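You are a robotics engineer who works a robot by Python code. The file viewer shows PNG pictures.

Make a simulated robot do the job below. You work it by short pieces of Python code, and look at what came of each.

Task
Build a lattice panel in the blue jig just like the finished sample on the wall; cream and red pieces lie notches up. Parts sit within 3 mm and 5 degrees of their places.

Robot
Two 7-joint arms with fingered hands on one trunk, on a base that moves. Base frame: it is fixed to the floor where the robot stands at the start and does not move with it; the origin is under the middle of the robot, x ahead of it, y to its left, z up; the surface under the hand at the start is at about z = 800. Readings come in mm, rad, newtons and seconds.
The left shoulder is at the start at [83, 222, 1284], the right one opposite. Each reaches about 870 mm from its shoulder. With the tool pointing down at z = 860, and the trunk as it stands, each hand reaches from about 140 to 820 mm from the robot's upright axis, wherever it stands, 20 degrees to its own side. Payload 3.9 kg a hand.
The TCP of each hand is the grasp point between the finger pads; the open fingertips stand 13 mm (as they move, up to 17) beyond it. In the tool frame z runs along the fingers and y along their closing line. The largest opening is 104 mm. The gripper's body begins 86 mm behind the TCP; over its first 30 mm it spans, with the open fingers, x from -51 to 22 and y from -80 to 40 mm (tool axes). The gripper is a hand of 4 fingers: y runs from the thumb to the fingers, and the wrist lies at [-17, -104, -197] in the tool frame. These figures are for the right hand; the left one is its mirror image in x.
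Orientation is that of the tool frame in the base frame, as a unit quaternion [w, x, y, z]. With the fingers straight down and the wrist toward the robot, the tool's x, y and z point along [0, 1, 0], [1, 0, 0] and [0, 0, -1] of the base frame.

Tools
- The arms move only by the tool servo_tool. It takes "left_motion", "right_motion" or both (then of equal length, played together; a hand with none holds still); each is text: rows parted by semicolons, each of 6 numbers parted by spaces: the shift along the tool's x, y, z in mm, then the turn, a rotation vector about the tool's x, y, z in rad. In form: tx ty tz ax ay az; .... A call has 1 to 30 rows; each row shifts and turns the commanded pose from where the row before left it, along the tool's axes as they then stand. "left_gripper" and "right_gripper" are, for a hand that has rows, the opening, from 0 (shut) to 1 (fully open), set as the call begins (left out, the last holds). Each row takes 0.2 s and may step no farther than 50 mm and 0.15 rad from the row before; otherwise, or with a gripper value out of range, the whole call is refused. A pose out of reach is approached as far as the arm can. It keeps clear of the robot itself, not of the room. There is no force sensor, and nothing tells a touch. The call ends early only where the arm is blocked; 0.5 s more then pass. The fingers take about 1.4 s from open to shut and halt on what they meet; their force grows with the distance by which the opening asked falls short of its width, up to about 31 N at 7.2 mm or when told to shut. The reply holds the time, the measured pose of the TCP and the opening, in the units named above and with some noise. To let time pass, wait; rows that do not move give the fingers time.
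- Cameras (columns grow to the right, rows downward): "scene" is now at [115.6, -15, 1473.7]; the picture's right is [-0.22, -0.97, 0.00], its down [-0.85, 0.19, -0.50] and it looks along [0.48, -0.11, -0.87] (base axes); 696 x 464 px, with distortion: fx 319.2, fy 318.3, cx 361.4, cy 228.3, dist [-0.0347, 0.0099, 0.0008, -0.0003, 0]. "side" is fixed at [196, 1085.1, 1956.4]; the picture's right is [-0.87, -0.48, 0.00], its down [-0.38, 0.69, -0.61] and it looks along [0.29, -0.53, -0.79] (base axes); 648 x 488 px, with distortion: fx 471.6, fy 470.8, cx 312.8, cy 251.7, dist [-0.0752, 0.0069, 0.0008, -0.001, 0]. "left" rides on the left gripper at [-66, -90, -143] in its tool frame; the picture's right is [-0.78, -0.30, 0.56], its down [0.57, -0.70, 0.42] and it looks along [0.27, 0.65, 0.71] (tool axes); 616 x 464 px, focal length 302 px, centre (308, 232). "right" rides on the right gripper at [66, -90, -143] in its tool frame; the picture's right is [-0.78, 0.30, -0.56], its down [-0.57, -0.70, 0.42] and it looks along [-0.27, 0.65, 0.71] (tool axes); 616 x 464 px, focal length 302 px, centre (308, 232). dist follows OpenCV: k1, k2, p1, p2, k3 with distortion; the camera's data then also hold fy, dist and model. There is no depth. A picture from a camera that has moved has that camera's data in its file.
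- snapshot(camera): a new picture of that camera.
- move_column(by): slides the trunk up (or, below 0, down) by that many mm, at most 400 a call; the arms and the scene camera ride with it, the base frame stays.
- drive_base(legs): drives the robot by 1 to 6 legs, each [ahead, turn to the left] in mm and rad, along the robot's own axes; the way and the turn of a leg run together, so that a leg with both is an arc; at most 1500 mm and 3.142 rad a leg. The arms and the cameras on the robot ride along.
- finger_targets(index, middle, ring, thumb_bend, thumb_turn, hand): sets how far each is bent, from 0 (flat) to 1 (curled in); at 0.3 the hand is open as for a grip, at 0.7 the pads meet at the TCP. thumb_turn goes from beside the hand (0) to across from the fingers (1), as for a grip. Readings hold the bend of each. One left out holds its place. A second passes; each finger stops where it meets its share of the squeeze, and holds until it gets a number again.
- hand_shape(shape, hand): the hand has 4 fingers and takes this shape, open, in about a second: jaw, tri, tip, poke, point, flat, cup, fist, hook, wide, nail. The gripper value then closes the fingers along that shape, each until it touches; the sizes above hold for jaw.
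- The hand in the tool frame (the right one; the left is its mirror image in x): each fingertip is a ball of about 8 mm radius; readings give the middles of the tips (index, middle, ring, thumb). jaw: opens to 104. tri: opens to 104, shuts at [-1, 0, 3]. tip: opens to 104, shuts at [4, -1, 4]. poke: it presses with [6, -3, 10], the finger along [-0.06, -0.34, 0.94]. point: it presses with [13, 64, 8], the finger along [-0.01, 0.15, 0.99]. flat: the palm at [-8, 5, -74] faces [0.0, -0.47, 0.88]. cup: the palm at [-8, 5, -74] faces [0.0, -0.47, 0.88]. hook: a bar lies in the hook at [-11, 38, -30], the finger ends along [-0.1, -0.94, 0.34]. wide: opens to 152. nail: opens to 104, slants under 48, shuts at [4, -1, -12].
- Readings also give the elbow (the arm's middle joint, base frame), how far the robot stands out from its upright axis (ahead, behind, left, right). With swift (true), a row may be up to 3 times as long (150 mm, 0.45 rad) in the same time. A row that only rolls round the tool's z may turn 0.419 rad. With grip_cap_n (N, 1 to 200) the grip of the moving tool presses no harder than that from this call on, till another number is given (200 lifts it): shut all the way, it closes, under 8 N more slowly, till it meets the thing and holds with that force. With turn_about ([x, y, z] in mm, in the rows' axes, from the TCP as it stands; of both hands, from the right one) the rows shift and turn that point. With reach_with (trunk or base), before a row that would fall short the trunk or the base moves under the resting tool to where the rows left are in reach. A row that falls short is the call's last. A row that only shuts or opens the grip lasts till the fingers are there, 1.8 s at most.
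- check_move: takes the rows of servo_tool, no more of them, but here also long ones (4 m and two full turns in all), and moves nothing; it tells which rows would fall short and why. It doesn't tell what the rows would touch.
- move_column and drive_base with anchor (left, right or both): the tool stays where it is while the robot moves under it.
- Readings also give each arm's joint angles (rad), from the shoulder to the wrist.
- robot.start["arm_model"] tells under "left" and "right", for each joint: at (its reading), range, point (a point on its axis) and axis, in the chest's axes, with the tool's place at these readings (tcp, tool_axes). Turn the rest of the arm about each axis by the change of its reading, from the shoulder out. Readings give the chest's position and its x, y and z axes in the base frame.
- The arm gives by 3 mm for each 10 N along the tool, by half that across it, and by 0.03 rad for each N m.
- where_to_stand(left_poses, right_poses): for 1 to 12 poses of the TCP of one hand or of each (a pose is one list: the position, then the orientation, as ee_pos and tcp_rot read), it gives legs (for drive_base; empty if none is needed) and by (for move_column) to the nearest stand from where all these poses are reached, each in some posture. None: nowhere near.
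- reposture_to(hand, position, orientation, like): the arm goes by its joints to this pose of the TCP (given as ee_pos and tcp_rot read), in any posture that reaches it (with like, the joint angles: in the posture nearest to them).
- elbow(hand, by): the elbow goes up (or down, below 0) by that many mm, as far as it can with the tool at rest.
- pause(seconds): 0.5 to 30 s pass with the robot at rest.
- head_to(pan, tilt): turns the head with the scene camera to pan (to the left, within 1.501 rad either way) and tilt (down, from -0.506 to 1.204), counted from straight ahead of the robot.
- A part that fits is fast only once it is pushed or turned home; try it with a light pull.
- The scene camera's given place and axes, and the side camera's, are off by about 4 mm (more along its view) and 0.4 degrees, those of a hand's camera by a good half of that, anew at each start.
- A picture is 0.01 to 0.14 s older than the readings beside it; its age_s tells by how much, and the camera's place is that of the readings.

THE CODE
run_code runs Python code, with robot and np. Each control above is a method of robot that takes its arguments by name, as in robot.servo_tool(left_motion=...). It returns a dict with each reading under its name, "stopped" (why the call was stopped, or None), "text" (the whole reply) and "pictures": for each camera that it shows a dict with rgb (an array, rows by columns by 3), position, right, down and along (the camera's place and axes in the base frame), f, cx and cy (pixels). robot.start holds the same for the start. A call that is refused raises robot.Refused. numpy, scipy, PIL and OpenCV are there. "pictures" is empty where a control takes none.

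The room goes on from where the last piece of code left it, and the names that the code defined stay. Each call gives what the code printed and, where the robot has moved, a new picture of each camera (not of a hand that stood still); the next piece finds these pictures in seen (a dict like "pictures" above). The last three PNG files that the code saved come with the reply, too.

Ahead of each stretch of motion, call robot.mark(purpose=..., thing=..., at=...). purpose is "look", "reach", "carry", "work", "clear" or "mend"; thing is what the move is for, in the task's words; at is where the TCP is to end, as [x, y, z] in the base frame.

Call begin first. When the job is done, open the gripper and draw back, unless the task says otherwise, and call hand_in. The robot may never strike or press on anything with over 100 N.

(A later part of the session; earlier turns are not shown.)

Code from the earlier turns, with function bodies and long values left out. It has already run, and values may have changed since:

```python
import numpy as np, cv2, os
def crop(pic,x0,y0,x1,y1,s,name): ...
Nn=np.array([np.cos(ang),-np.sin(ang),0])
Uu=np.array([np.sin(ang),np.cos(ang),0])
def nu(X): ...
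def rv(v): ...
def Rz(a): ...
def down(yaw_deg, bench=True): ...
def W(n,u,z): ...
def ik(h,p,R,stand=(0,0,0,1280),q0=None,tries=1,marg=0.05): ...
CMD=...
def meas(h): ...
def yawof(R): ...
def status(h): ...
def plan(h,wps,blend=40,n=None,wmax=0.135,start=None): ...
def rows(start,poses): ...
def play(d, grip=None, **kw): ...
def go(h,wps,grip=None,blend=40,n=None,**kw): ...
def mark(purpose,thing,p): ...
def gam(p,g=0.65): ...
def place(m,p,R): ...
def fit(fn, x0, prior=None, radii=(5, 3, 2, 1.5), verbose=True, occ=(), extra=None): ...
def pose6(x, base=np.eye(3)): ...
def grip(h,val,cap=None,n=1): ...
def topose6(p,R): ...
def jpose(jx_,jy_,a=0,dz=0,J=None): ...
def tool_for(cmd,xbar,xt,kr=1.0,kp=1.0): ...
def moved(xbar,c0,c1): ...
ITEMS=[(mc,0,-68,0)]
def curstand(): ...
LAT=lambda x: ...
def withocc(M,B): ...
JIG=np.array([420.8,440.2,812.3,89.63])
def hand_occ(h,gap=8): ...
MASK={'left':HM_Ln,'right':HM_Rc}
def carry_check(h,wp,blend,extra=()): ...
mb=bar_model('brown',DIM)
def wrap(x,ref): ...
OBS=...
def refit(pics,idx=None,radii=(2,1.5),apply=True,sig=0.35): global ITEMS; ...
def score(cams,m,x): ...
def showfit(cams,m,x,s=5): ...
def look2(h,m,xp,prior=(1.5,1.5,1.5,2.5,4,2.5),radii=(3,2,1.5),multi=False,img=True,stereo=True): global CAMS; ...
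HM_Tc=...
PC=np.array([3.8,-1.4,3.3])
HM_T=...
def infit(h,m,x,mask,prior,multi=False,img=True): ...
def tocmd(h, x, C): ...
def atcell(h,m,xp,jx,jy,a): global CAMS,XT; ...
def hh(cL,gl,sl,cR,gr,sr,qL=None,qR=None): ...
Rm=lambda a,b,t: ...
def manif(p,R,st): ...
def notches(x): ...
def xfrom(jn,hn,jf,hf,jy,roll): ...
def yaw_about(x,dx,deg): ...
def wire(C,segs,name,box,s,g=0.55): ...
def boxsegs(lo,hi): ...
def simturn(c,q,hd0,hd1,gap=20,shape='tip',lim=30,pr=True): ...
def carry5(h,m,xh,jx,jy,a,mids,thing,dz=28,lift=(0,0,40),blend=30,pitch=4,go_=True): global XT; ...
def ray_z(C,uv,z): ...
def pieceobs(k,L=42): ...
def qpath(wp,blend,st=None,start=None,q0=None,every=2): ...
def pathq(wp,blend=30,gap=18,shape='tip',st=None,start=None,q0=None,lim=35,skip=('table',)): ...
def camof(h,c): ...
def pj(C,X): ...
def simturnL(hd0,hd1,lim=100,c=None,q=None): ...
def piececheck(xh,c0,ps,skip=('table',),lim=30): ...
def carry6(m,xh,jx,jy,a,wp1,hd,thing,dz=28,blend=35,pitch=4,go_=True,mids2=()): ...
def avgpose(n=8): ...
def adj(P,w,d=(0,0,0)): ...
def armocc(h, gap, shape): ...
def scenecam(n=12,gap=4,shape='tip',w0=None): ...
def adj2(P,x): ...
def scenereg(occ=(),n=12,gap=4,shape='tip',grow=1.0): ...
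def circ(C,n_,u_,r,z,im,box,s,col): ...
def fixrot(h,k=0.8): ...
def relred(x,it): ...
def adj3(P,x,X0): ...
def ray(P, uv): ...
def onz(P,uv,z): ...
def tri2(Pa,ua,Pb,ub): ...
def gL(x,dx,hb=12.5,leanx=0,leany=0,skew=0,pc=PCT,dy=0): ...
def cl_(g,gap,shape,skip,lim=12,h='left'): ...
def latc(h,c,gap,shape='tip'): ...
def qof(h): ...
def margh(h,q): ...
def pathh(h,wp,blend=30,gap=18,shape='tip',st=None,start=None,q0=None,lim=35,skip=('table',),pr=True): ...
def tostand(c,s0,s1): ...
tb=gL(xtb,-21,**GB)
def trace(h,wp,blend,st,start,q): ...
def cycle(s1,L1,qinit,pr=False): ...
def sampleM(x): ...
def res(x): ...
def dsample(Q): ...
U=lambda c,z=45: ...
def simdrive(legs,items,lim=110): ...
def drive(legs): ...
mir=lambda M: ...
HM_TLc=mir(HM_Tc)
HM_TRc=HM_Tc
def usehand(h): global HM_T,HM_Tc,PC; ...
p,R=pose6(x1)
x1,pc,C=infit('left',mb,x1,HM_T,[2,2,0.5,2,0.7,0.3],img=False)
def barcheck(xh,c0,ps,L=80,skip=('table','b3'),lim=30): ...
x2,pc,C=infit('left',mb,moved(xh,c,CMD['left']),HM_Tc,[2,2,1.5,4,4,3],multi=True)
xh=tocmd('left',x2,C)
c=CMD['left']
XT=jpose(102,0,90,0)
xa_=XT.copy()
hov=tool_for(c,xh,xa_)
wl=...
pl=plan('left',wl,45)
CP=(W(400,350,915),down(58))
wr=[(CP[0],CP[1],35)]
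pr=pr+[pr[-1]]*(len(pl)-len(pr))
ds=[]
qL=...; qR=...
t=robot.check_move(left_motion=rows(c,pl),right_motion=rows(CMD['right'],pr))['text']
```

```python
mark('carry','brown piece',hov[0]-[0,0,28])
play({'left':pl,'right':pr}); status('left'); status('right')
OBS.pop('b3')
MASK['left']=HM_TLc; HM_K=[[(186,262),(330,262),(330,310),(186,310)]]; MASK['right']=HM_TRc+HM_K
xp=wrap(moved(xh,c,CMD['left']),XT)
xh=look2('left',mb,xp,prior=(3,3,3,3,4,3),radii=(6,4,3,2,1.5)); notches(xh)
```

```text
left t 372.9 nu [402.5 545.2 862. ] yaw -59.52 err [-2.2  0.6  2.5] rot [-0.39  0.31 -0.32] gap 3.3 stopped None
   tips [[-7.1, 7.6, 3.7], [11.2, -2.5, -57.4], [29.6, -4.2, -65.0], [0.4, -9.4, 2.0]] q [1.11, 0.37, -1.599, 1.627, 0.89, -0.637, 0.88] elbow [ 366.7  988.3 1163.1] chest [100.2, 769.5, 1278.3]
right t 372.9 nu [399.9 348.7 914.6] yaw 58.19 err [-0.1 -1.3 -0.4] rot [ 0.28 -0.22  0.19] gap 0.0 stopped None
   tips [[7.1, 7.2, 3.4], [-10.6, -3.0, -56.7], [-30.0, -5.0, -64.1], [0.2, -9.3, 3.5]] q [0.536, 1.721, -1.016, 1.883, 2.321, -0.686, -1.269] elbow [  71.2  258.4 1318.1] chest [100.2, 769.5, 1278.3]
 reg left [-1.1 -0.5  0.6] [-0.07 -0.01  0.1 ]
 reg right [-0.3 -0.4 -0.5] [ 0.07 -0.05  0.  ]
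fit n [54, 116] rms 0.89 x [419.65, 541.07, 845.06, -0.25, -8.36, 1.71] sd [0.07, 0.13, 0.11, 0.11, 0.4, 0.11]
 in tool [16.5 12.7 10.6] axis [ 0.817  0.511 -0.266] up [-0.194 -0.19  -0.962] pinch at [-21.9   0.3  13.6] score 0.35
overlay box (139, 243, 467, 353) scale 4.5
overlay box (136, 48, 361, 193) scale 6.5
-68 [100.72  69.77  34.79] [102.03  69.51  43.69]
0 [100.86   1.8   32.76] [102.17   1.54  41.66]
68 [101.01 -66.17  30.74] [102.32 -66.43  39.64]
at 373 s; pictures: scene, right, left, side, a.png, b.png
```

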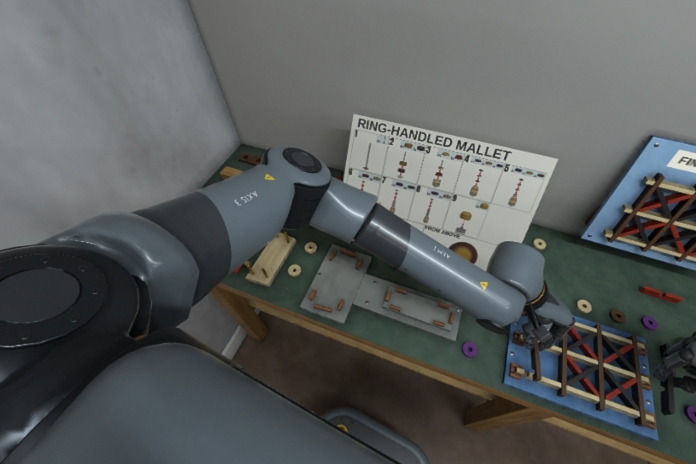

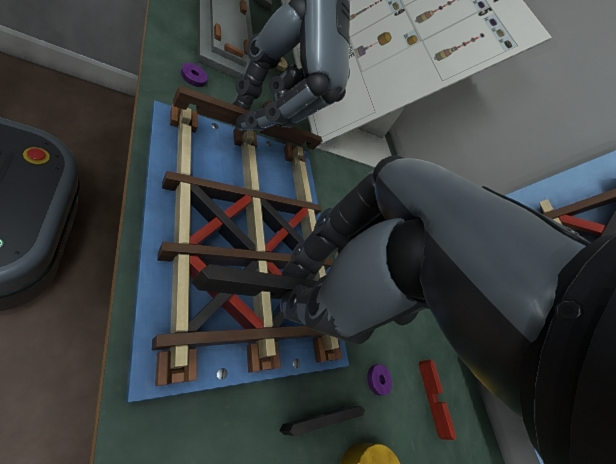

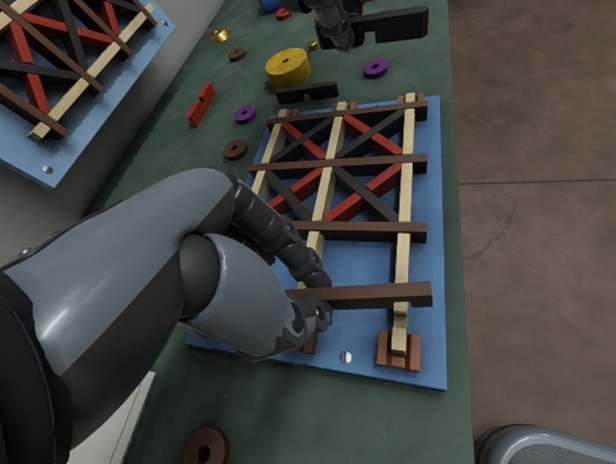

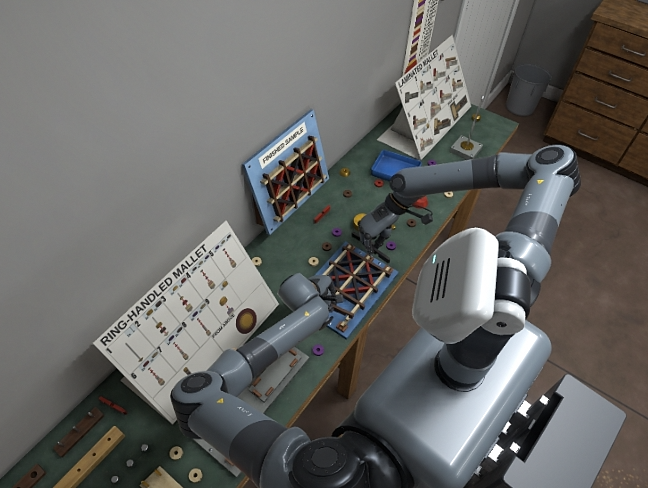

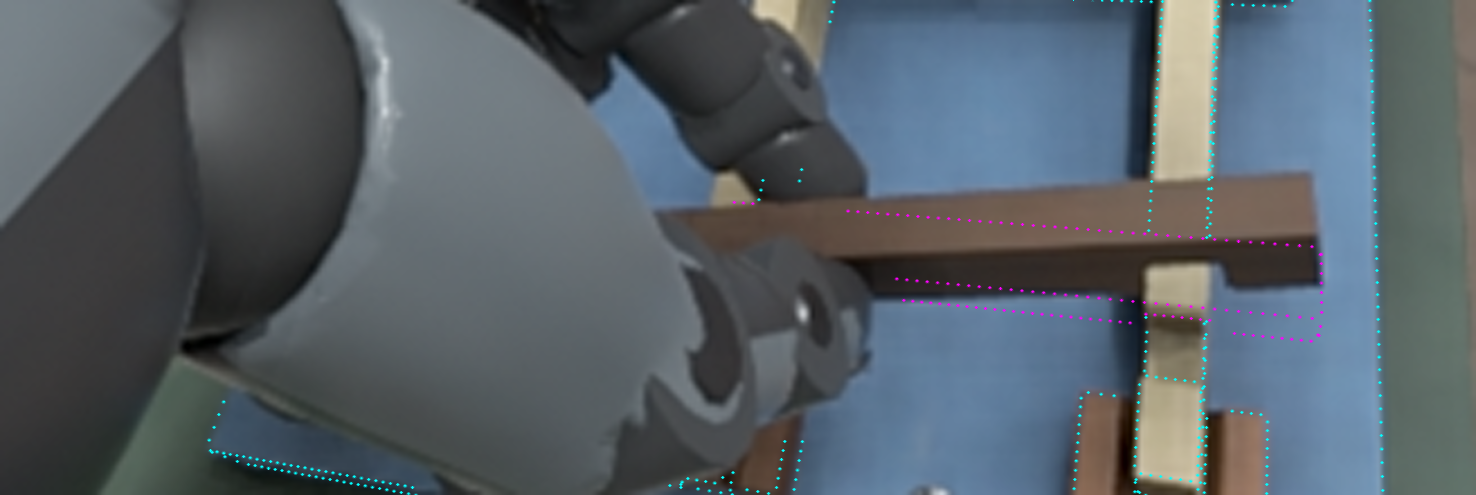

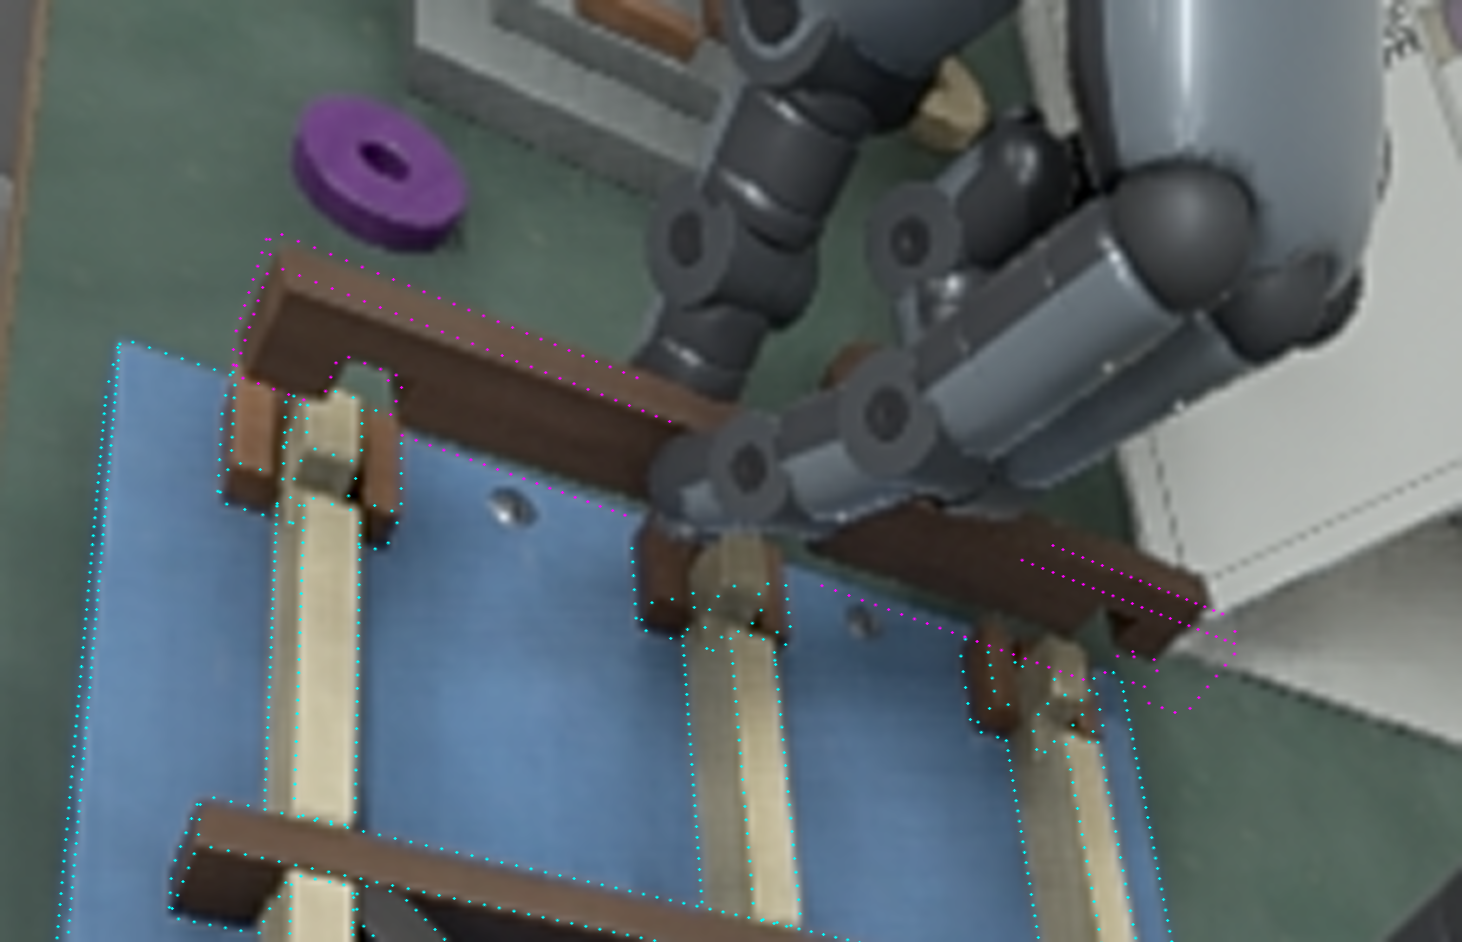

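```python
def pivot(x,dx,dyaw=0,dp=0,dr=0,hb=13.5):
    p,R=pose6(x); c=p+R@[dx,0,hb]; R2=Rz(np.radians(dyaw))@R@rv([0,np.radians(dp),0])@rv([np.radians(dr),0,0]); return wrap(topose6(c-R2@[dx,0,hb],R2),x)
lb=LAT(JIG)[1]; res=[]
for dyaw in(6,8,10):
    for dp in(-3,0,3):
        x0=pivot(xp+[-2,0,2,0,0,0],-21.5,dyaw,dp,0)
        x=fit(lambda x:[(C,withocc(place(mb,*pose6(x)),oc+lb)) for C,oc in CAMS],x0,prior=(3,3,3,3,4,3),radii=(4,3,2,1.5),verbose=False)
        res.append((score([(C,oc+lb) for C,oc in CAMS],mb,x),x))
res.sort(key=lambda t:-(t[0][1]*t[0][0]**0.5))
for s,x in res[:4]: print(np.round(s,2),np.round(x,2))
xh=res[0][1]; showfit(CAMS,mb,xh); notches(xh)
p,R=pose6(xh); C=CAMS[0][0]; print('pinch',np.round(R.T@(C['tcp']+C['Rt']@PC-p),1),'axis',np.round(C['Rt'].T@R[:,0],3),'up',np.round(C['Rt'].T@R[:,2],3))
```

```text
[  0.65 165.37] [419.1  544.88 842.7    7.42   1.32   1.94]
[  0.65 165.17] [419.1  544.88 842.7    7.42   1.32   1.93]
[  0.65 165.15] [419.1  544.88 842.7    7.42   1.31   1.94]
[  0.65 164.96] [419.11 544.88 842.68   7.43   1.32   1.91]
overlay box (135, 245, 467, 350) scale 4.5
overlay box (135, 57, 358, 185) scale 6.5
-68 [95.45 69.71 32.7 ] [95.29 69.38 41.69]
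0 [104.67   2.38  30.4 ] [104.51   2.05  39.39]
68 [113.88 -64.96  28.1 ] [113.72 -65.29  37.09]
pinch [-20.3   2.   15.1] axis [ 0.879  0.393 -0.27 ] up [-0.274 -0.047 -0.96 ]
at 373 s; pictures: a.png, b.png
```

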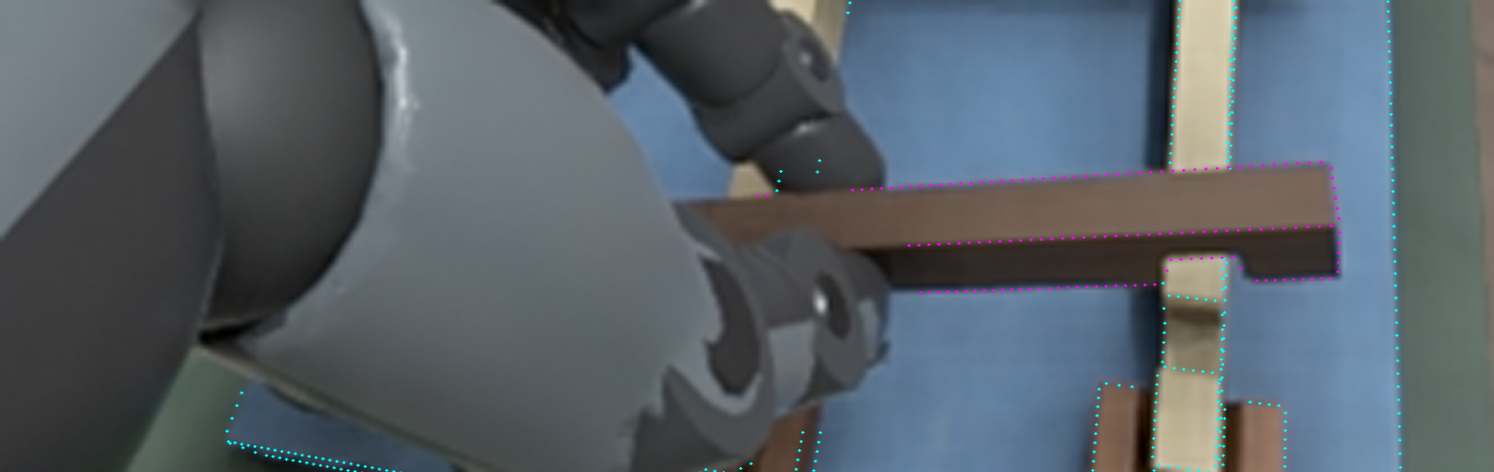

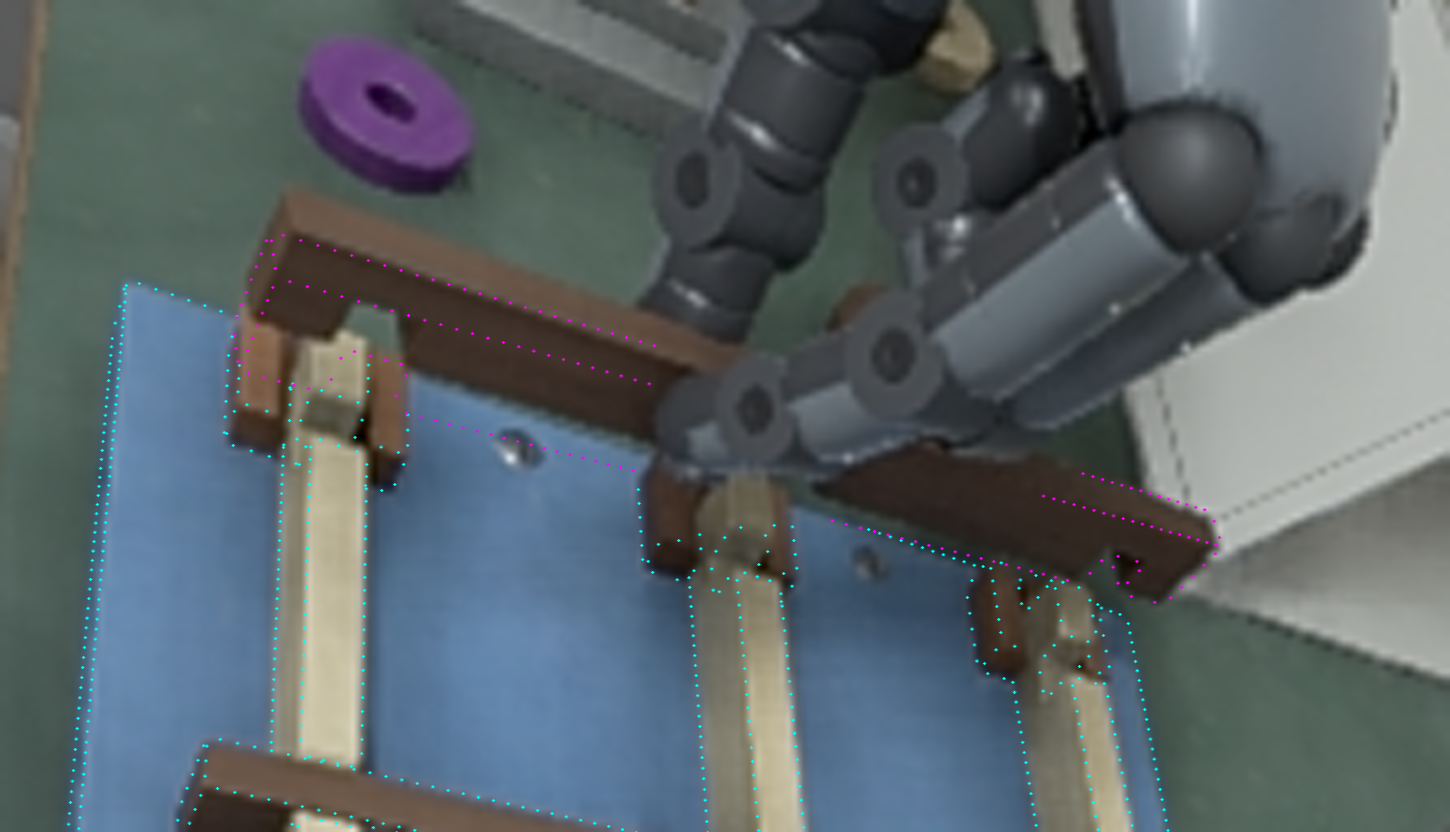

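```python
res=[]
for dyaw in(5,7):
    for dp in(4,6,8):
      for dz in (2,5):
        x0=pivot(xp+[-2,1,dz,0,0,0],-21.5,dyaw,dp,1)
        x=fit(lambda x:[(C,withocc(place(mb,*pose6(x)),oc+lb)) for C,oc in CAMS],x0,prior=(3,3,3,3,4,3),radii=(4,3,2,1.5),verbose=False)
        res.append((score([(C,oc+lb) for C,oc in CAMS],mb,x),x))
res.sort(key=lambda t:-(t[0][1]*t[0][0]**0.5))
for s,x in res[:4]: print(np.round(s,2),np.round(x,2))
xh=res[0][1]; showfit(CAMS,mb,xh); notches(xh)
p,R=pose6(xh); C=CAMS[0][0]; print('pinch',np.round(R.T@(C['tcp']+C['Rt']@PC-p),1),'axis',np.round(C['Rt'].T@R[:,0],3),'up',np.round(C['Rt'].T@R[:,2],3))
```

```text
[  0.78 198.67] [418.83 545.91 845.61   6.7    0.74   4.34]
[  0.78 198.63] [418.83 545.92 845.63   6.7    0.74   4.32]
[  0.78 198.55] [418.83 545.91 845.63   6.7    0.74   4.32]
[  0.77 198.02] [418.83 545.91 845.62   6.69   0.74   4.33]
overlay box (135, 245, 468, 350) scale 4.5
overlay box (137, 50, 357, 185) scale 6.5
-68 [97.35 69.95 38.46] [97.32 69.26 47.43]
0 [105.7    2.66  33.31] [105.67   1.97  42.28]
68 [114.05 -64.63  28.17] [114.02 -65.32  37.14]
pinch [-20.6   0.5  11.4] axis [ 0.884  0.407 -0.229] up [-0.234 -0.039 -0.971]
at 373 s; pictures: a.png, b.png
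```

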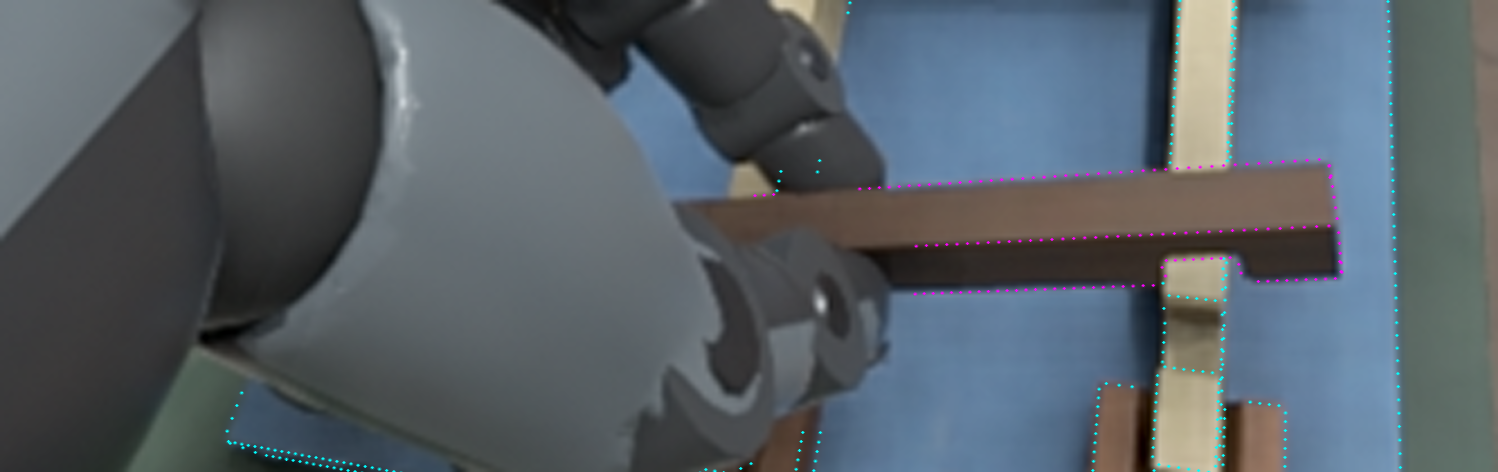

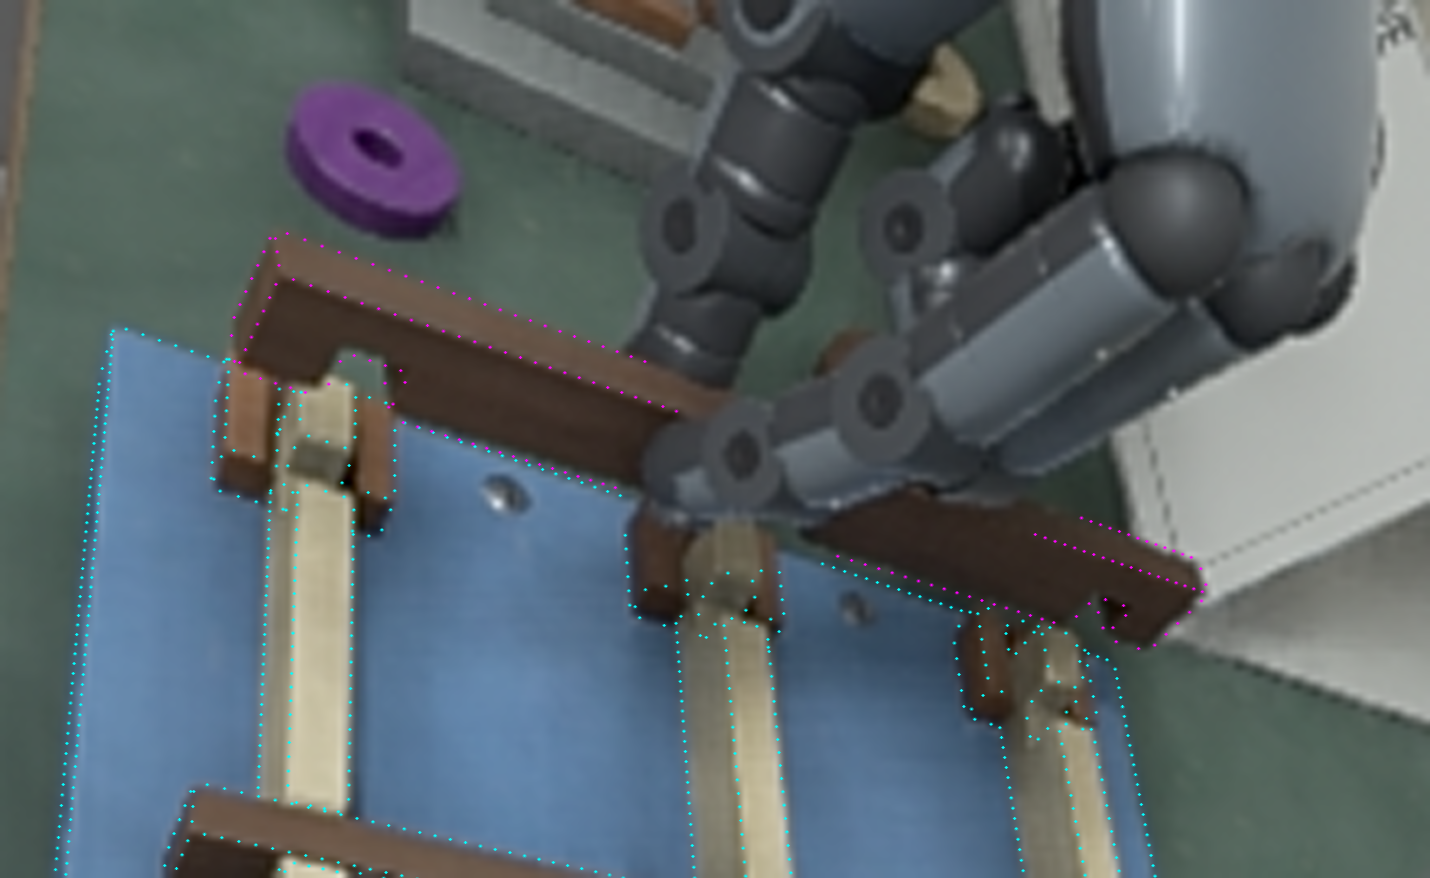

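```python
A,B=CAMS[0][0]['src'],CAMS[1][0]['src']; hb=place(mb,*pose6(xh))[1]
refit([(A,hb),(B,hb+CAMS[1][1]+hand_occ('left'))],idx=[0,1,2,3],sig=0.5)
def creamnotch():
    pj,Rj=pose6(jpose(0,0,0,0)); o=[]
    for i in(2,1,0):
        p,R=pose6(jpose(*ITEMS[i][1:])); o.append((Rj.T@(p+R@[102,0,0]-pj))[:2])
    return np.array(o)
CN=creamnotch(); print(np.round(CN,2))
def btarget():
    CN=creamnotch(); a=np.polyfit([68,0,-68],CN[:,0],1); x=xfrom(a[1]+68*a[0],0,a[1]-68*a[0],0,CN[:,1].mean(),0); x[3]-=180; x[5]=0; return x
XT=btarget(); print(XT); notches(XT)
```

```text
 reg left [-1.1 -0.4  0.5] [-0.07 -0.01  0.1 ]
 reg right [-0.3 -0.4 -0.5] [ 0.08 -0.05  0.  ]
0 [  0.44 -67.47   0.05]
1 [ 0.47 -0.19  0.03]
2 [ 0.45 68.13  0.01]
3 [33.95 -0.01 89.98]
[[102.45  68.14]
 [102.47  -0.13]
 [102.44 -67.38]]
[421.25081574 542.6529337  812.3         -0.37451013   0.
   0.        ]
-68 [102.46  68.21   0.  ] [102.46  68.21   9.  ]
0 [102.45   0.21   0.  ] [102.45   0.21   9.  ]
68 [102.45 -67.79   0.  ] [102.45 -67.79   9.  ]
at 373 s; pictures: none, as the robot has not moved
```

```python
def bstep(xh,seq,speed=5,kr=0.8,blend=1.5,radii=(4,3,2,1.5),img=True):
    c0=CMD['left']; cs=[tool_for(c0,xh,x_,kr) for x_ in seq]
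    go('left',[(c[0],c[1],speed) for c in cs],blend=blend)
    x=look2('left',mb,wrap(moved(xh,c0,cs[-1]),XT),prior=(2,2,2,2.5,3,2.5),radii=radii,img=img); bnot(x); return x
def bnot(x):
    p,R=pose6(x); pj,Rj=pose6(jpose(0,0,0,0)); CN=creamnotch()
    for s,nm,cn in zip((-68,0,68),('near','mid','far'),CN):
        a=Rj.T@(p+R@[s,0,0]-pj); b=Rj.T@(p+R@[s,0,9]-pj); print('  %s: lateral %.2f along %.2f height %.1f;'%(nm,b[0]-cn[0],a[1]-cn[1],a[2]),end='')
    print(' roll %.1f'%x[4])
bz=lambda z,pitch=0,dj=0,da=0:XT+np.array([-da,dj,z,0,0,pitch])
xh=bstep(xh,[bz(27),bz(19.5)],speed=5,radii=(6,4,3,2,1.5))
```

```text
left t 374.2 nu [405.1 542.2 844.8] yaw -66.05 err [-0.9 -1.   0.2] rot [ 0.2   0.01 -0.09] gap 3.3 stopped None
   tips [[-7.1, 7.6, 3.7], [11.2, -2.5, -57.4], [29.6, -4.2, -65.0], [0.4, -9.4, 2.0]] q [1.138, 0.339, -1.658, 1.576, 0.899, -0.569, 0.768] elbow [ 370.4  975.4 1167. ] chest [99.4, 769.1, 1279.8]
 reg left [-1.2  0.1  0.6] [-0.01 -0.    0.1 ]
 reg right [-0.  -0.5 -0.4] [ 0.06 -0.04  0.03]
fit n [114, 124] rms 0.72 x [421.37, 542.17, 830.94, -0.13, 0.94, -0.03] sd [0.06, 0.08, 0.08, 0.06, 0.18, 0.07]
 in tool [18.1  7.9 10.3] axis [ 0.884  0.408 -0.228] up [-0.235 -0.034 -0.971] pinch at [-21.6   0.1  12.2] score 0.76
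overlay box (136, 245, 468, 350) scale 4.5
overlay box (134, 63, 356, 198) scale 6.5
  near: lateral -0.92 along -0.06 height 18.6;  mid: lateral -0.65 along 0.22 height 18.6;  far: lateral -0.33 along -0.53 height 18.7; roll 0.9
at 374 s; pictures: scene, left, side, a.png, b.png
```

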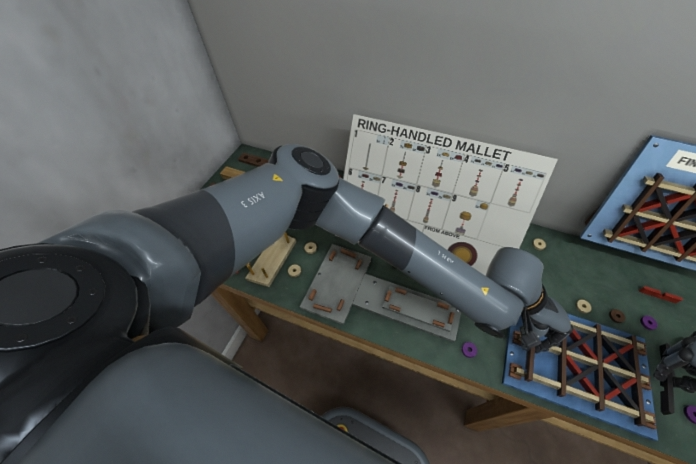

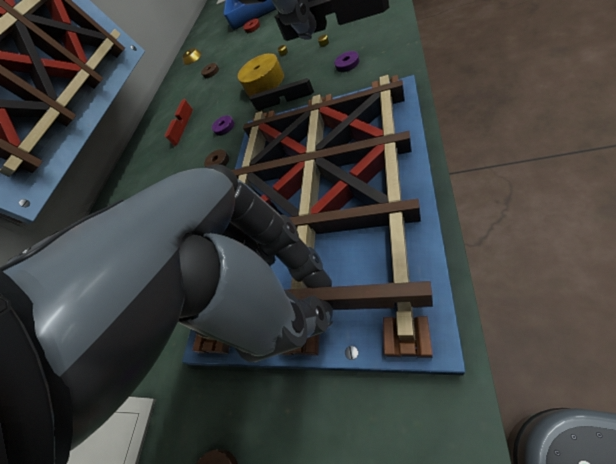

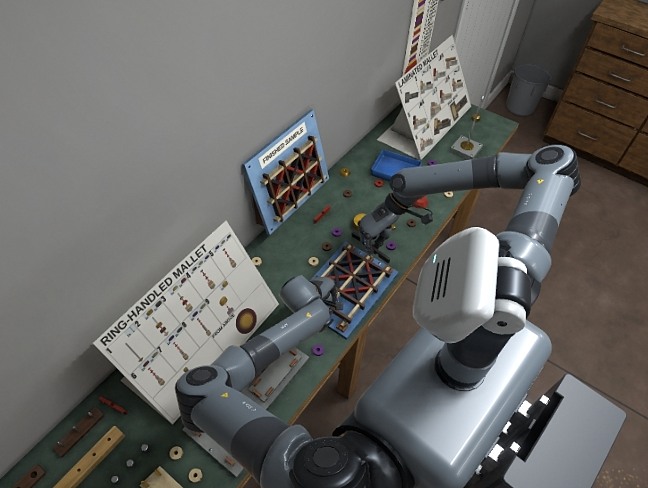

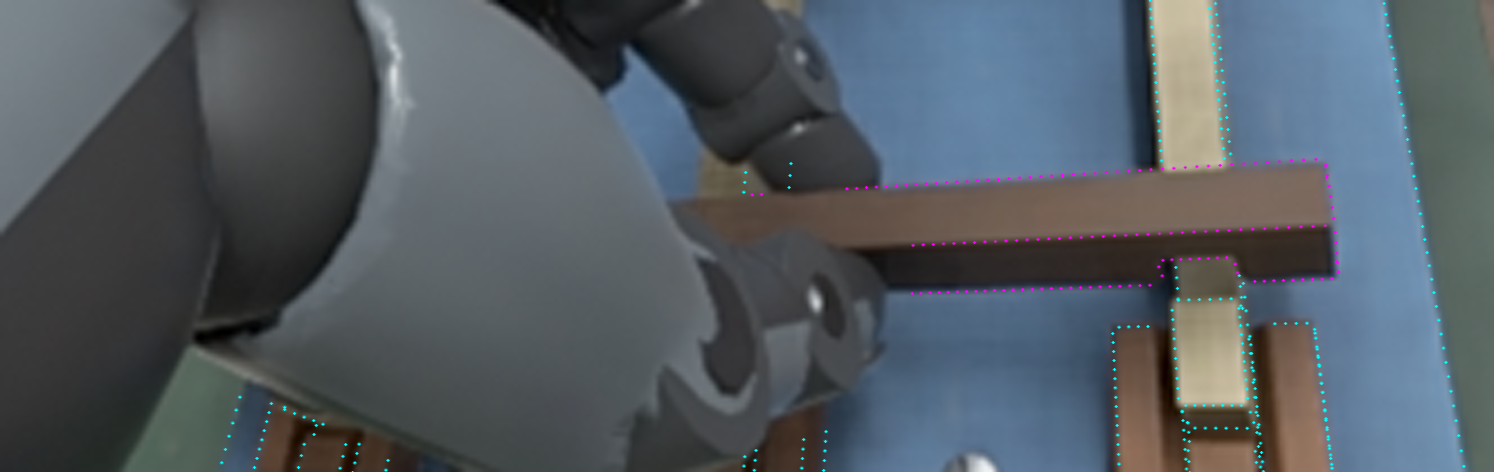

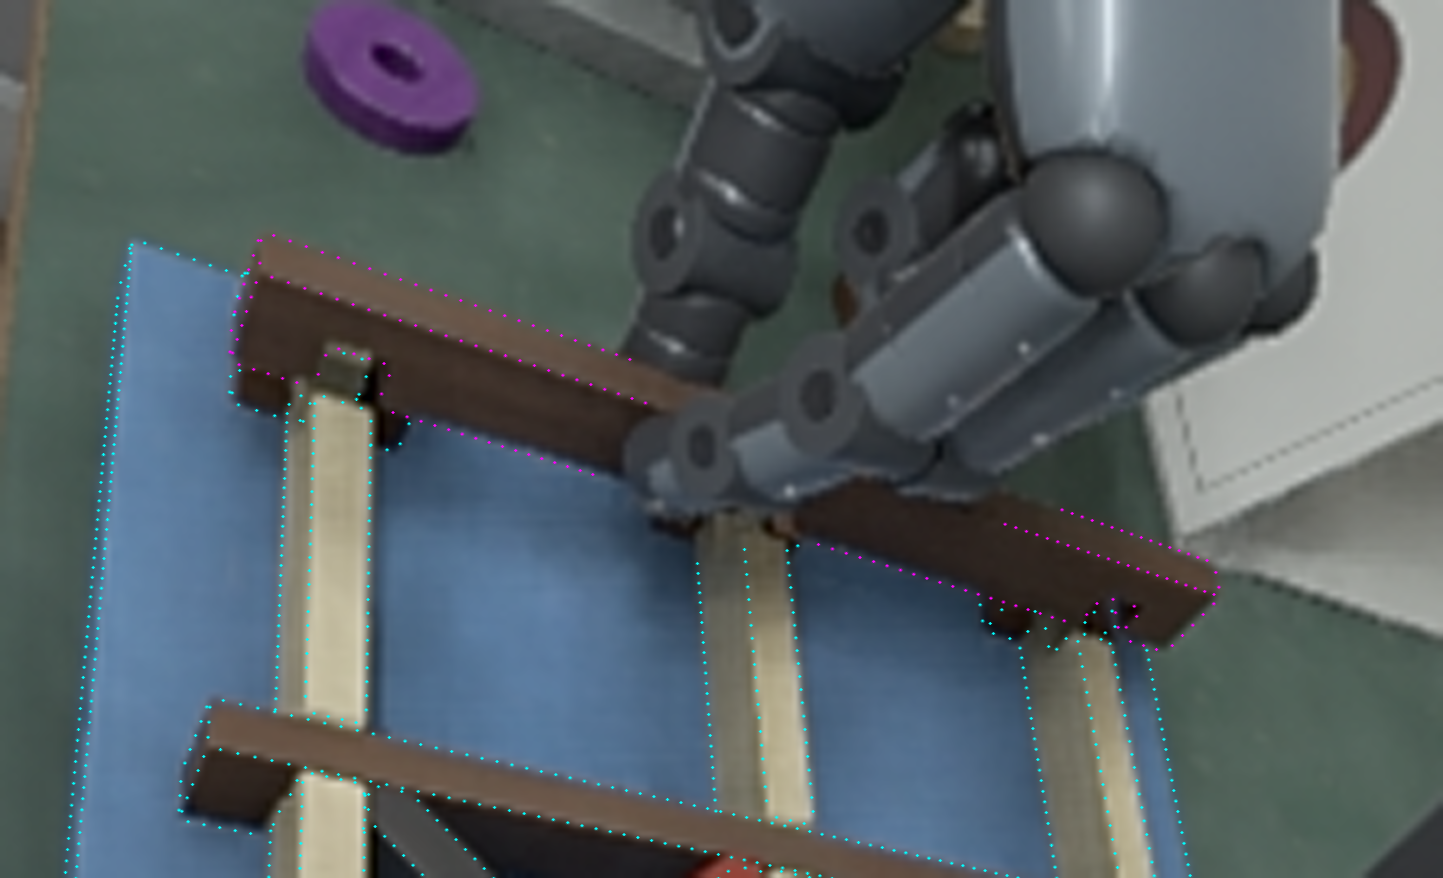

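```python
xh=bstep(xh,[bz(17.5),bz(10.8)],speed=3.5)
```

```text
left t 375.1 nu [404.6 543.3 837.3] yaw -66.42 err [-1.4 -0.7  0.6] rot [ 0.07 -0.01 -0.2 ] gap 3.2 stopped None
   tips [[-7.1, 7.6, 3.7], [11.2, -2.5, -57.4], [29.6, -4.2, -65.0], [0.5, -9.3, 1.6]] q [1.119, 0.337, -1.663, 1.559, 0.89, -0.539, 0.75] elbow [ 367.9  979.5 1165.8] chest [99.4, 769.0, 1279.7]
 reg left [-1.2 -0.6  0.7] [ 0.02 -0.02  0.14]
 reg right [-0.1 -0.7 -1.3] [ 0.01 -0.03  0.1 ]
fit n [109, 110] rms 0.84 x [422.51, 541.65, 825.46, -3.83, -0.86, -2.42] sd [0.06, 0.08, 0.1, 0.07, 0.19, 0.09]
 in tool [18.4  8.8  7.8] axis [ 0.849  0.458 -0.265] up [-0.264 -0.067 -0.962] pinch at [-22.3  -0.9  10.9] score 0.59
overlay box (132, 251, 467, 350) scale 4.0
overlay box (134, 66, 356, 202) scale 6.5
  near: lateral 3.27 along -1.38 height 10.3;  mid: lateral -0.85 along -0.92 height 13.2;  far: lateral -4.92 along -1.49 height 16.0; roll -0.9
at 375 s; pictures: scene, left, side, a.png, b.png
```

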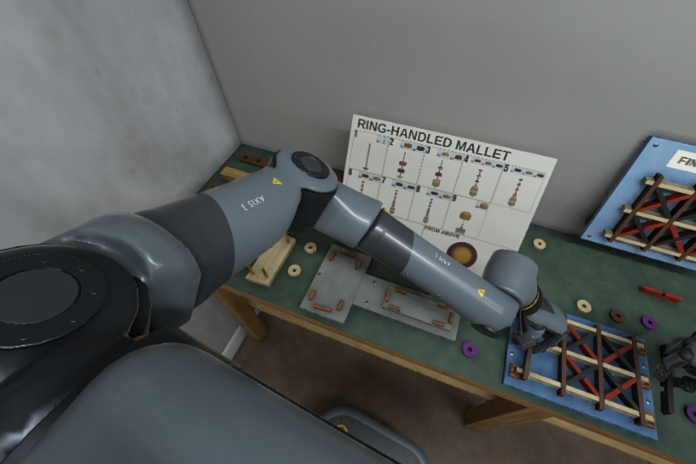

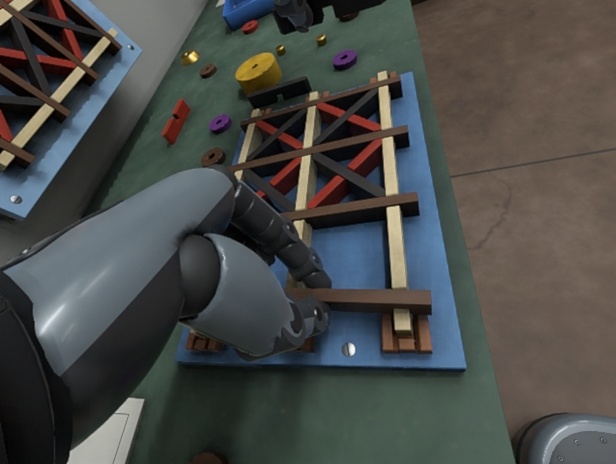

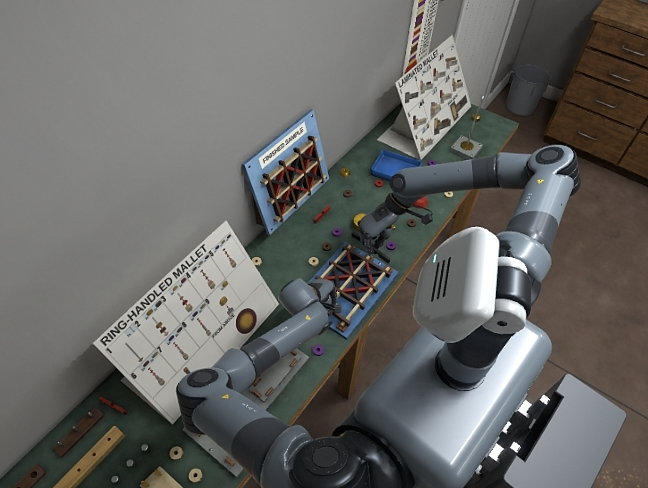

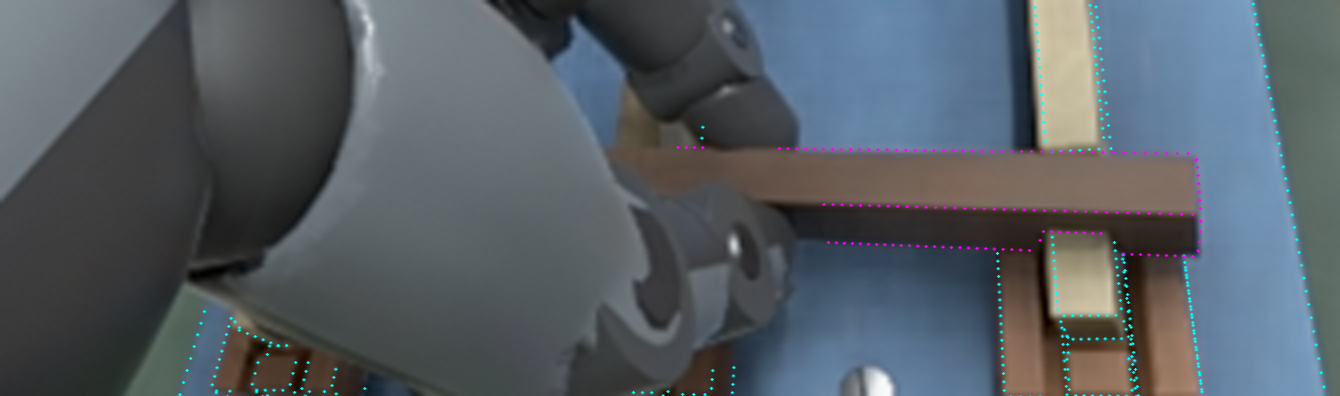

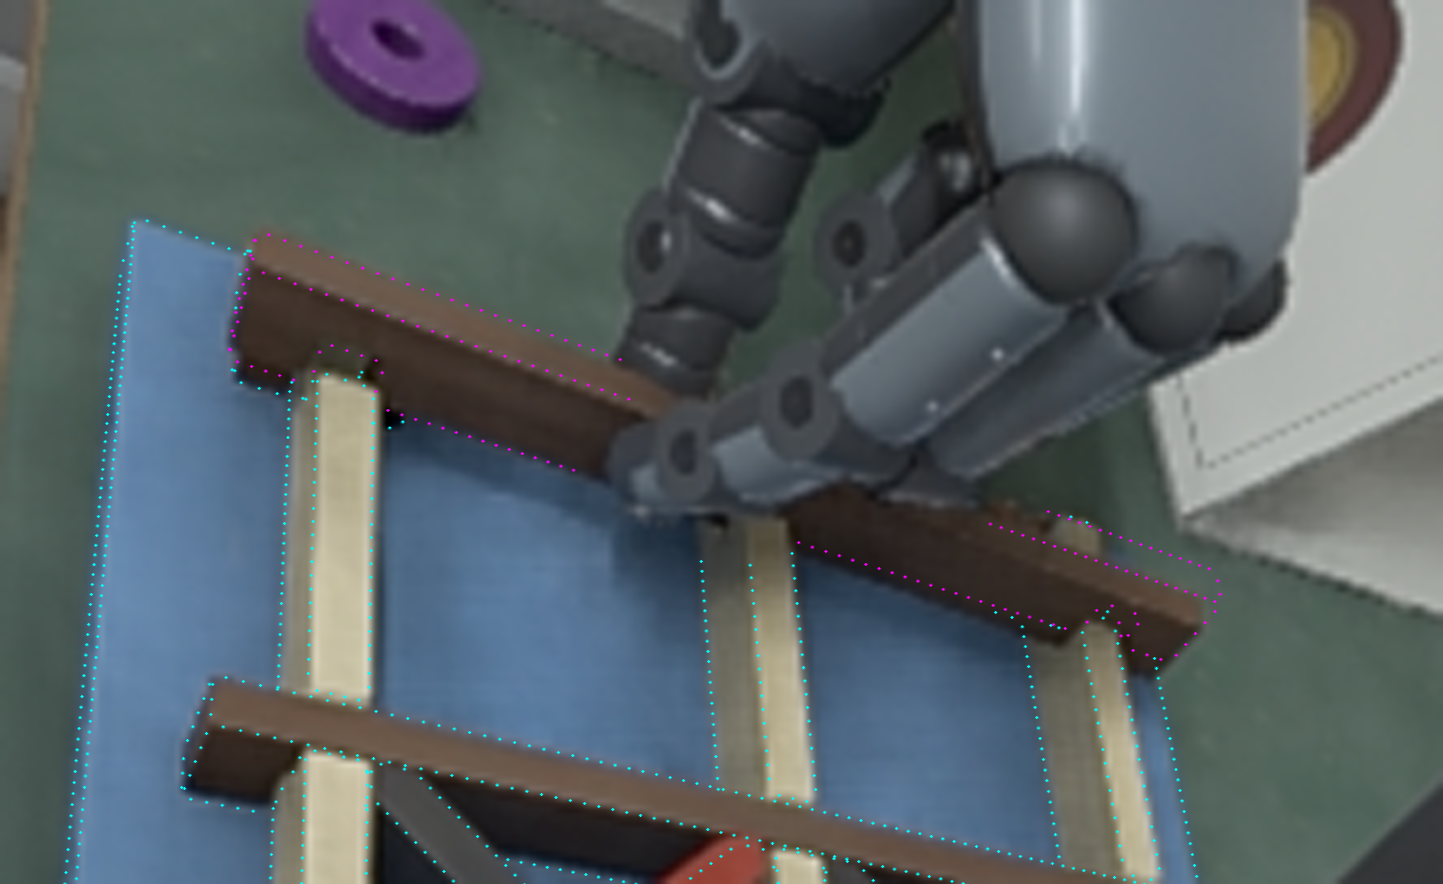

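```python
def bmulti(x,dyaws=(-1.5,0,1.5),dps=(-2,0,2,4),dzs=(0,-2),img=True):
    lb=LAT(JIG)[1]; res=[]
    for dyaw in dyaws:
        for dp in dps:
            for dz in dzs:
                x0=pivot(x+[0,0,dz,0,0,0],-21.5,dyaw,dp,0,12)
                x_=fit(lambda x:[(C,withocc(place(mb,*pose6(x)),oc+lb)) for C,oc in CAMS],x0,prior=(3,3,3,3,4,3),radii=(3,2,1.5),verbose=False)
                res.append((score([(C,oc+lb) for C,oc in CAMS],mb,x_),x_))
    res.sort(key=lambda t:-(t[0][1]*t[0][0]**0.5))
    for s,x in res[:3]: print(np.round(s,2),np.round(x,2))
    x=res[0][1]; bnot(x)
    if img: showfit(CAMS,mb,x)
    p,R=pose6(x); C=CAMS[0][0]; print('pinch',np.round(R.T@(C['tcp']+C['Rt']@PC-p),1),'axis',np.round(C['Rt'].T@R[:,0],3),'up',np.round(C['Rt'].T@R[:,2],3)); return x
xh=bmulti(xh)
print(latc('left',meas('left'),4))
crop(gam(CAMS[0][0]['src'],0.6),270,250,450,370,8,'c.png')
```

```text
[  0.75 192.05] [421.97 541.03 823.07  -4.55  -0.46  -0.18]
[  0.75 191.98] [421.97 541.02 823.06  -4.55  -0.47  -0.18]
[  0.75 191.92] [421.97 541.02 823.07  -4.55  -0.46  -0.18]
  near: lateral 3.41 along -0.84 height 10.6;  mid: lateral -1.57 along -0.39 height 10.8;  far: lateral -6.49 along -0.96 height 11.0; roll -0.5
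overlay box (138, 251, 467, 350) scale 4.5
overlay box (133, 65, 354, 206) scale 6.5
pinch [-21.1   0.3  11.7] axis [ 0.853  0.47  -0.226] up [-0.233 -0.043 -0.971]
{'index': 9.1, 'middle': 23.6, 'thumb': 7.7}
at 375 s; pictures: a.png, b.png, c.png
```

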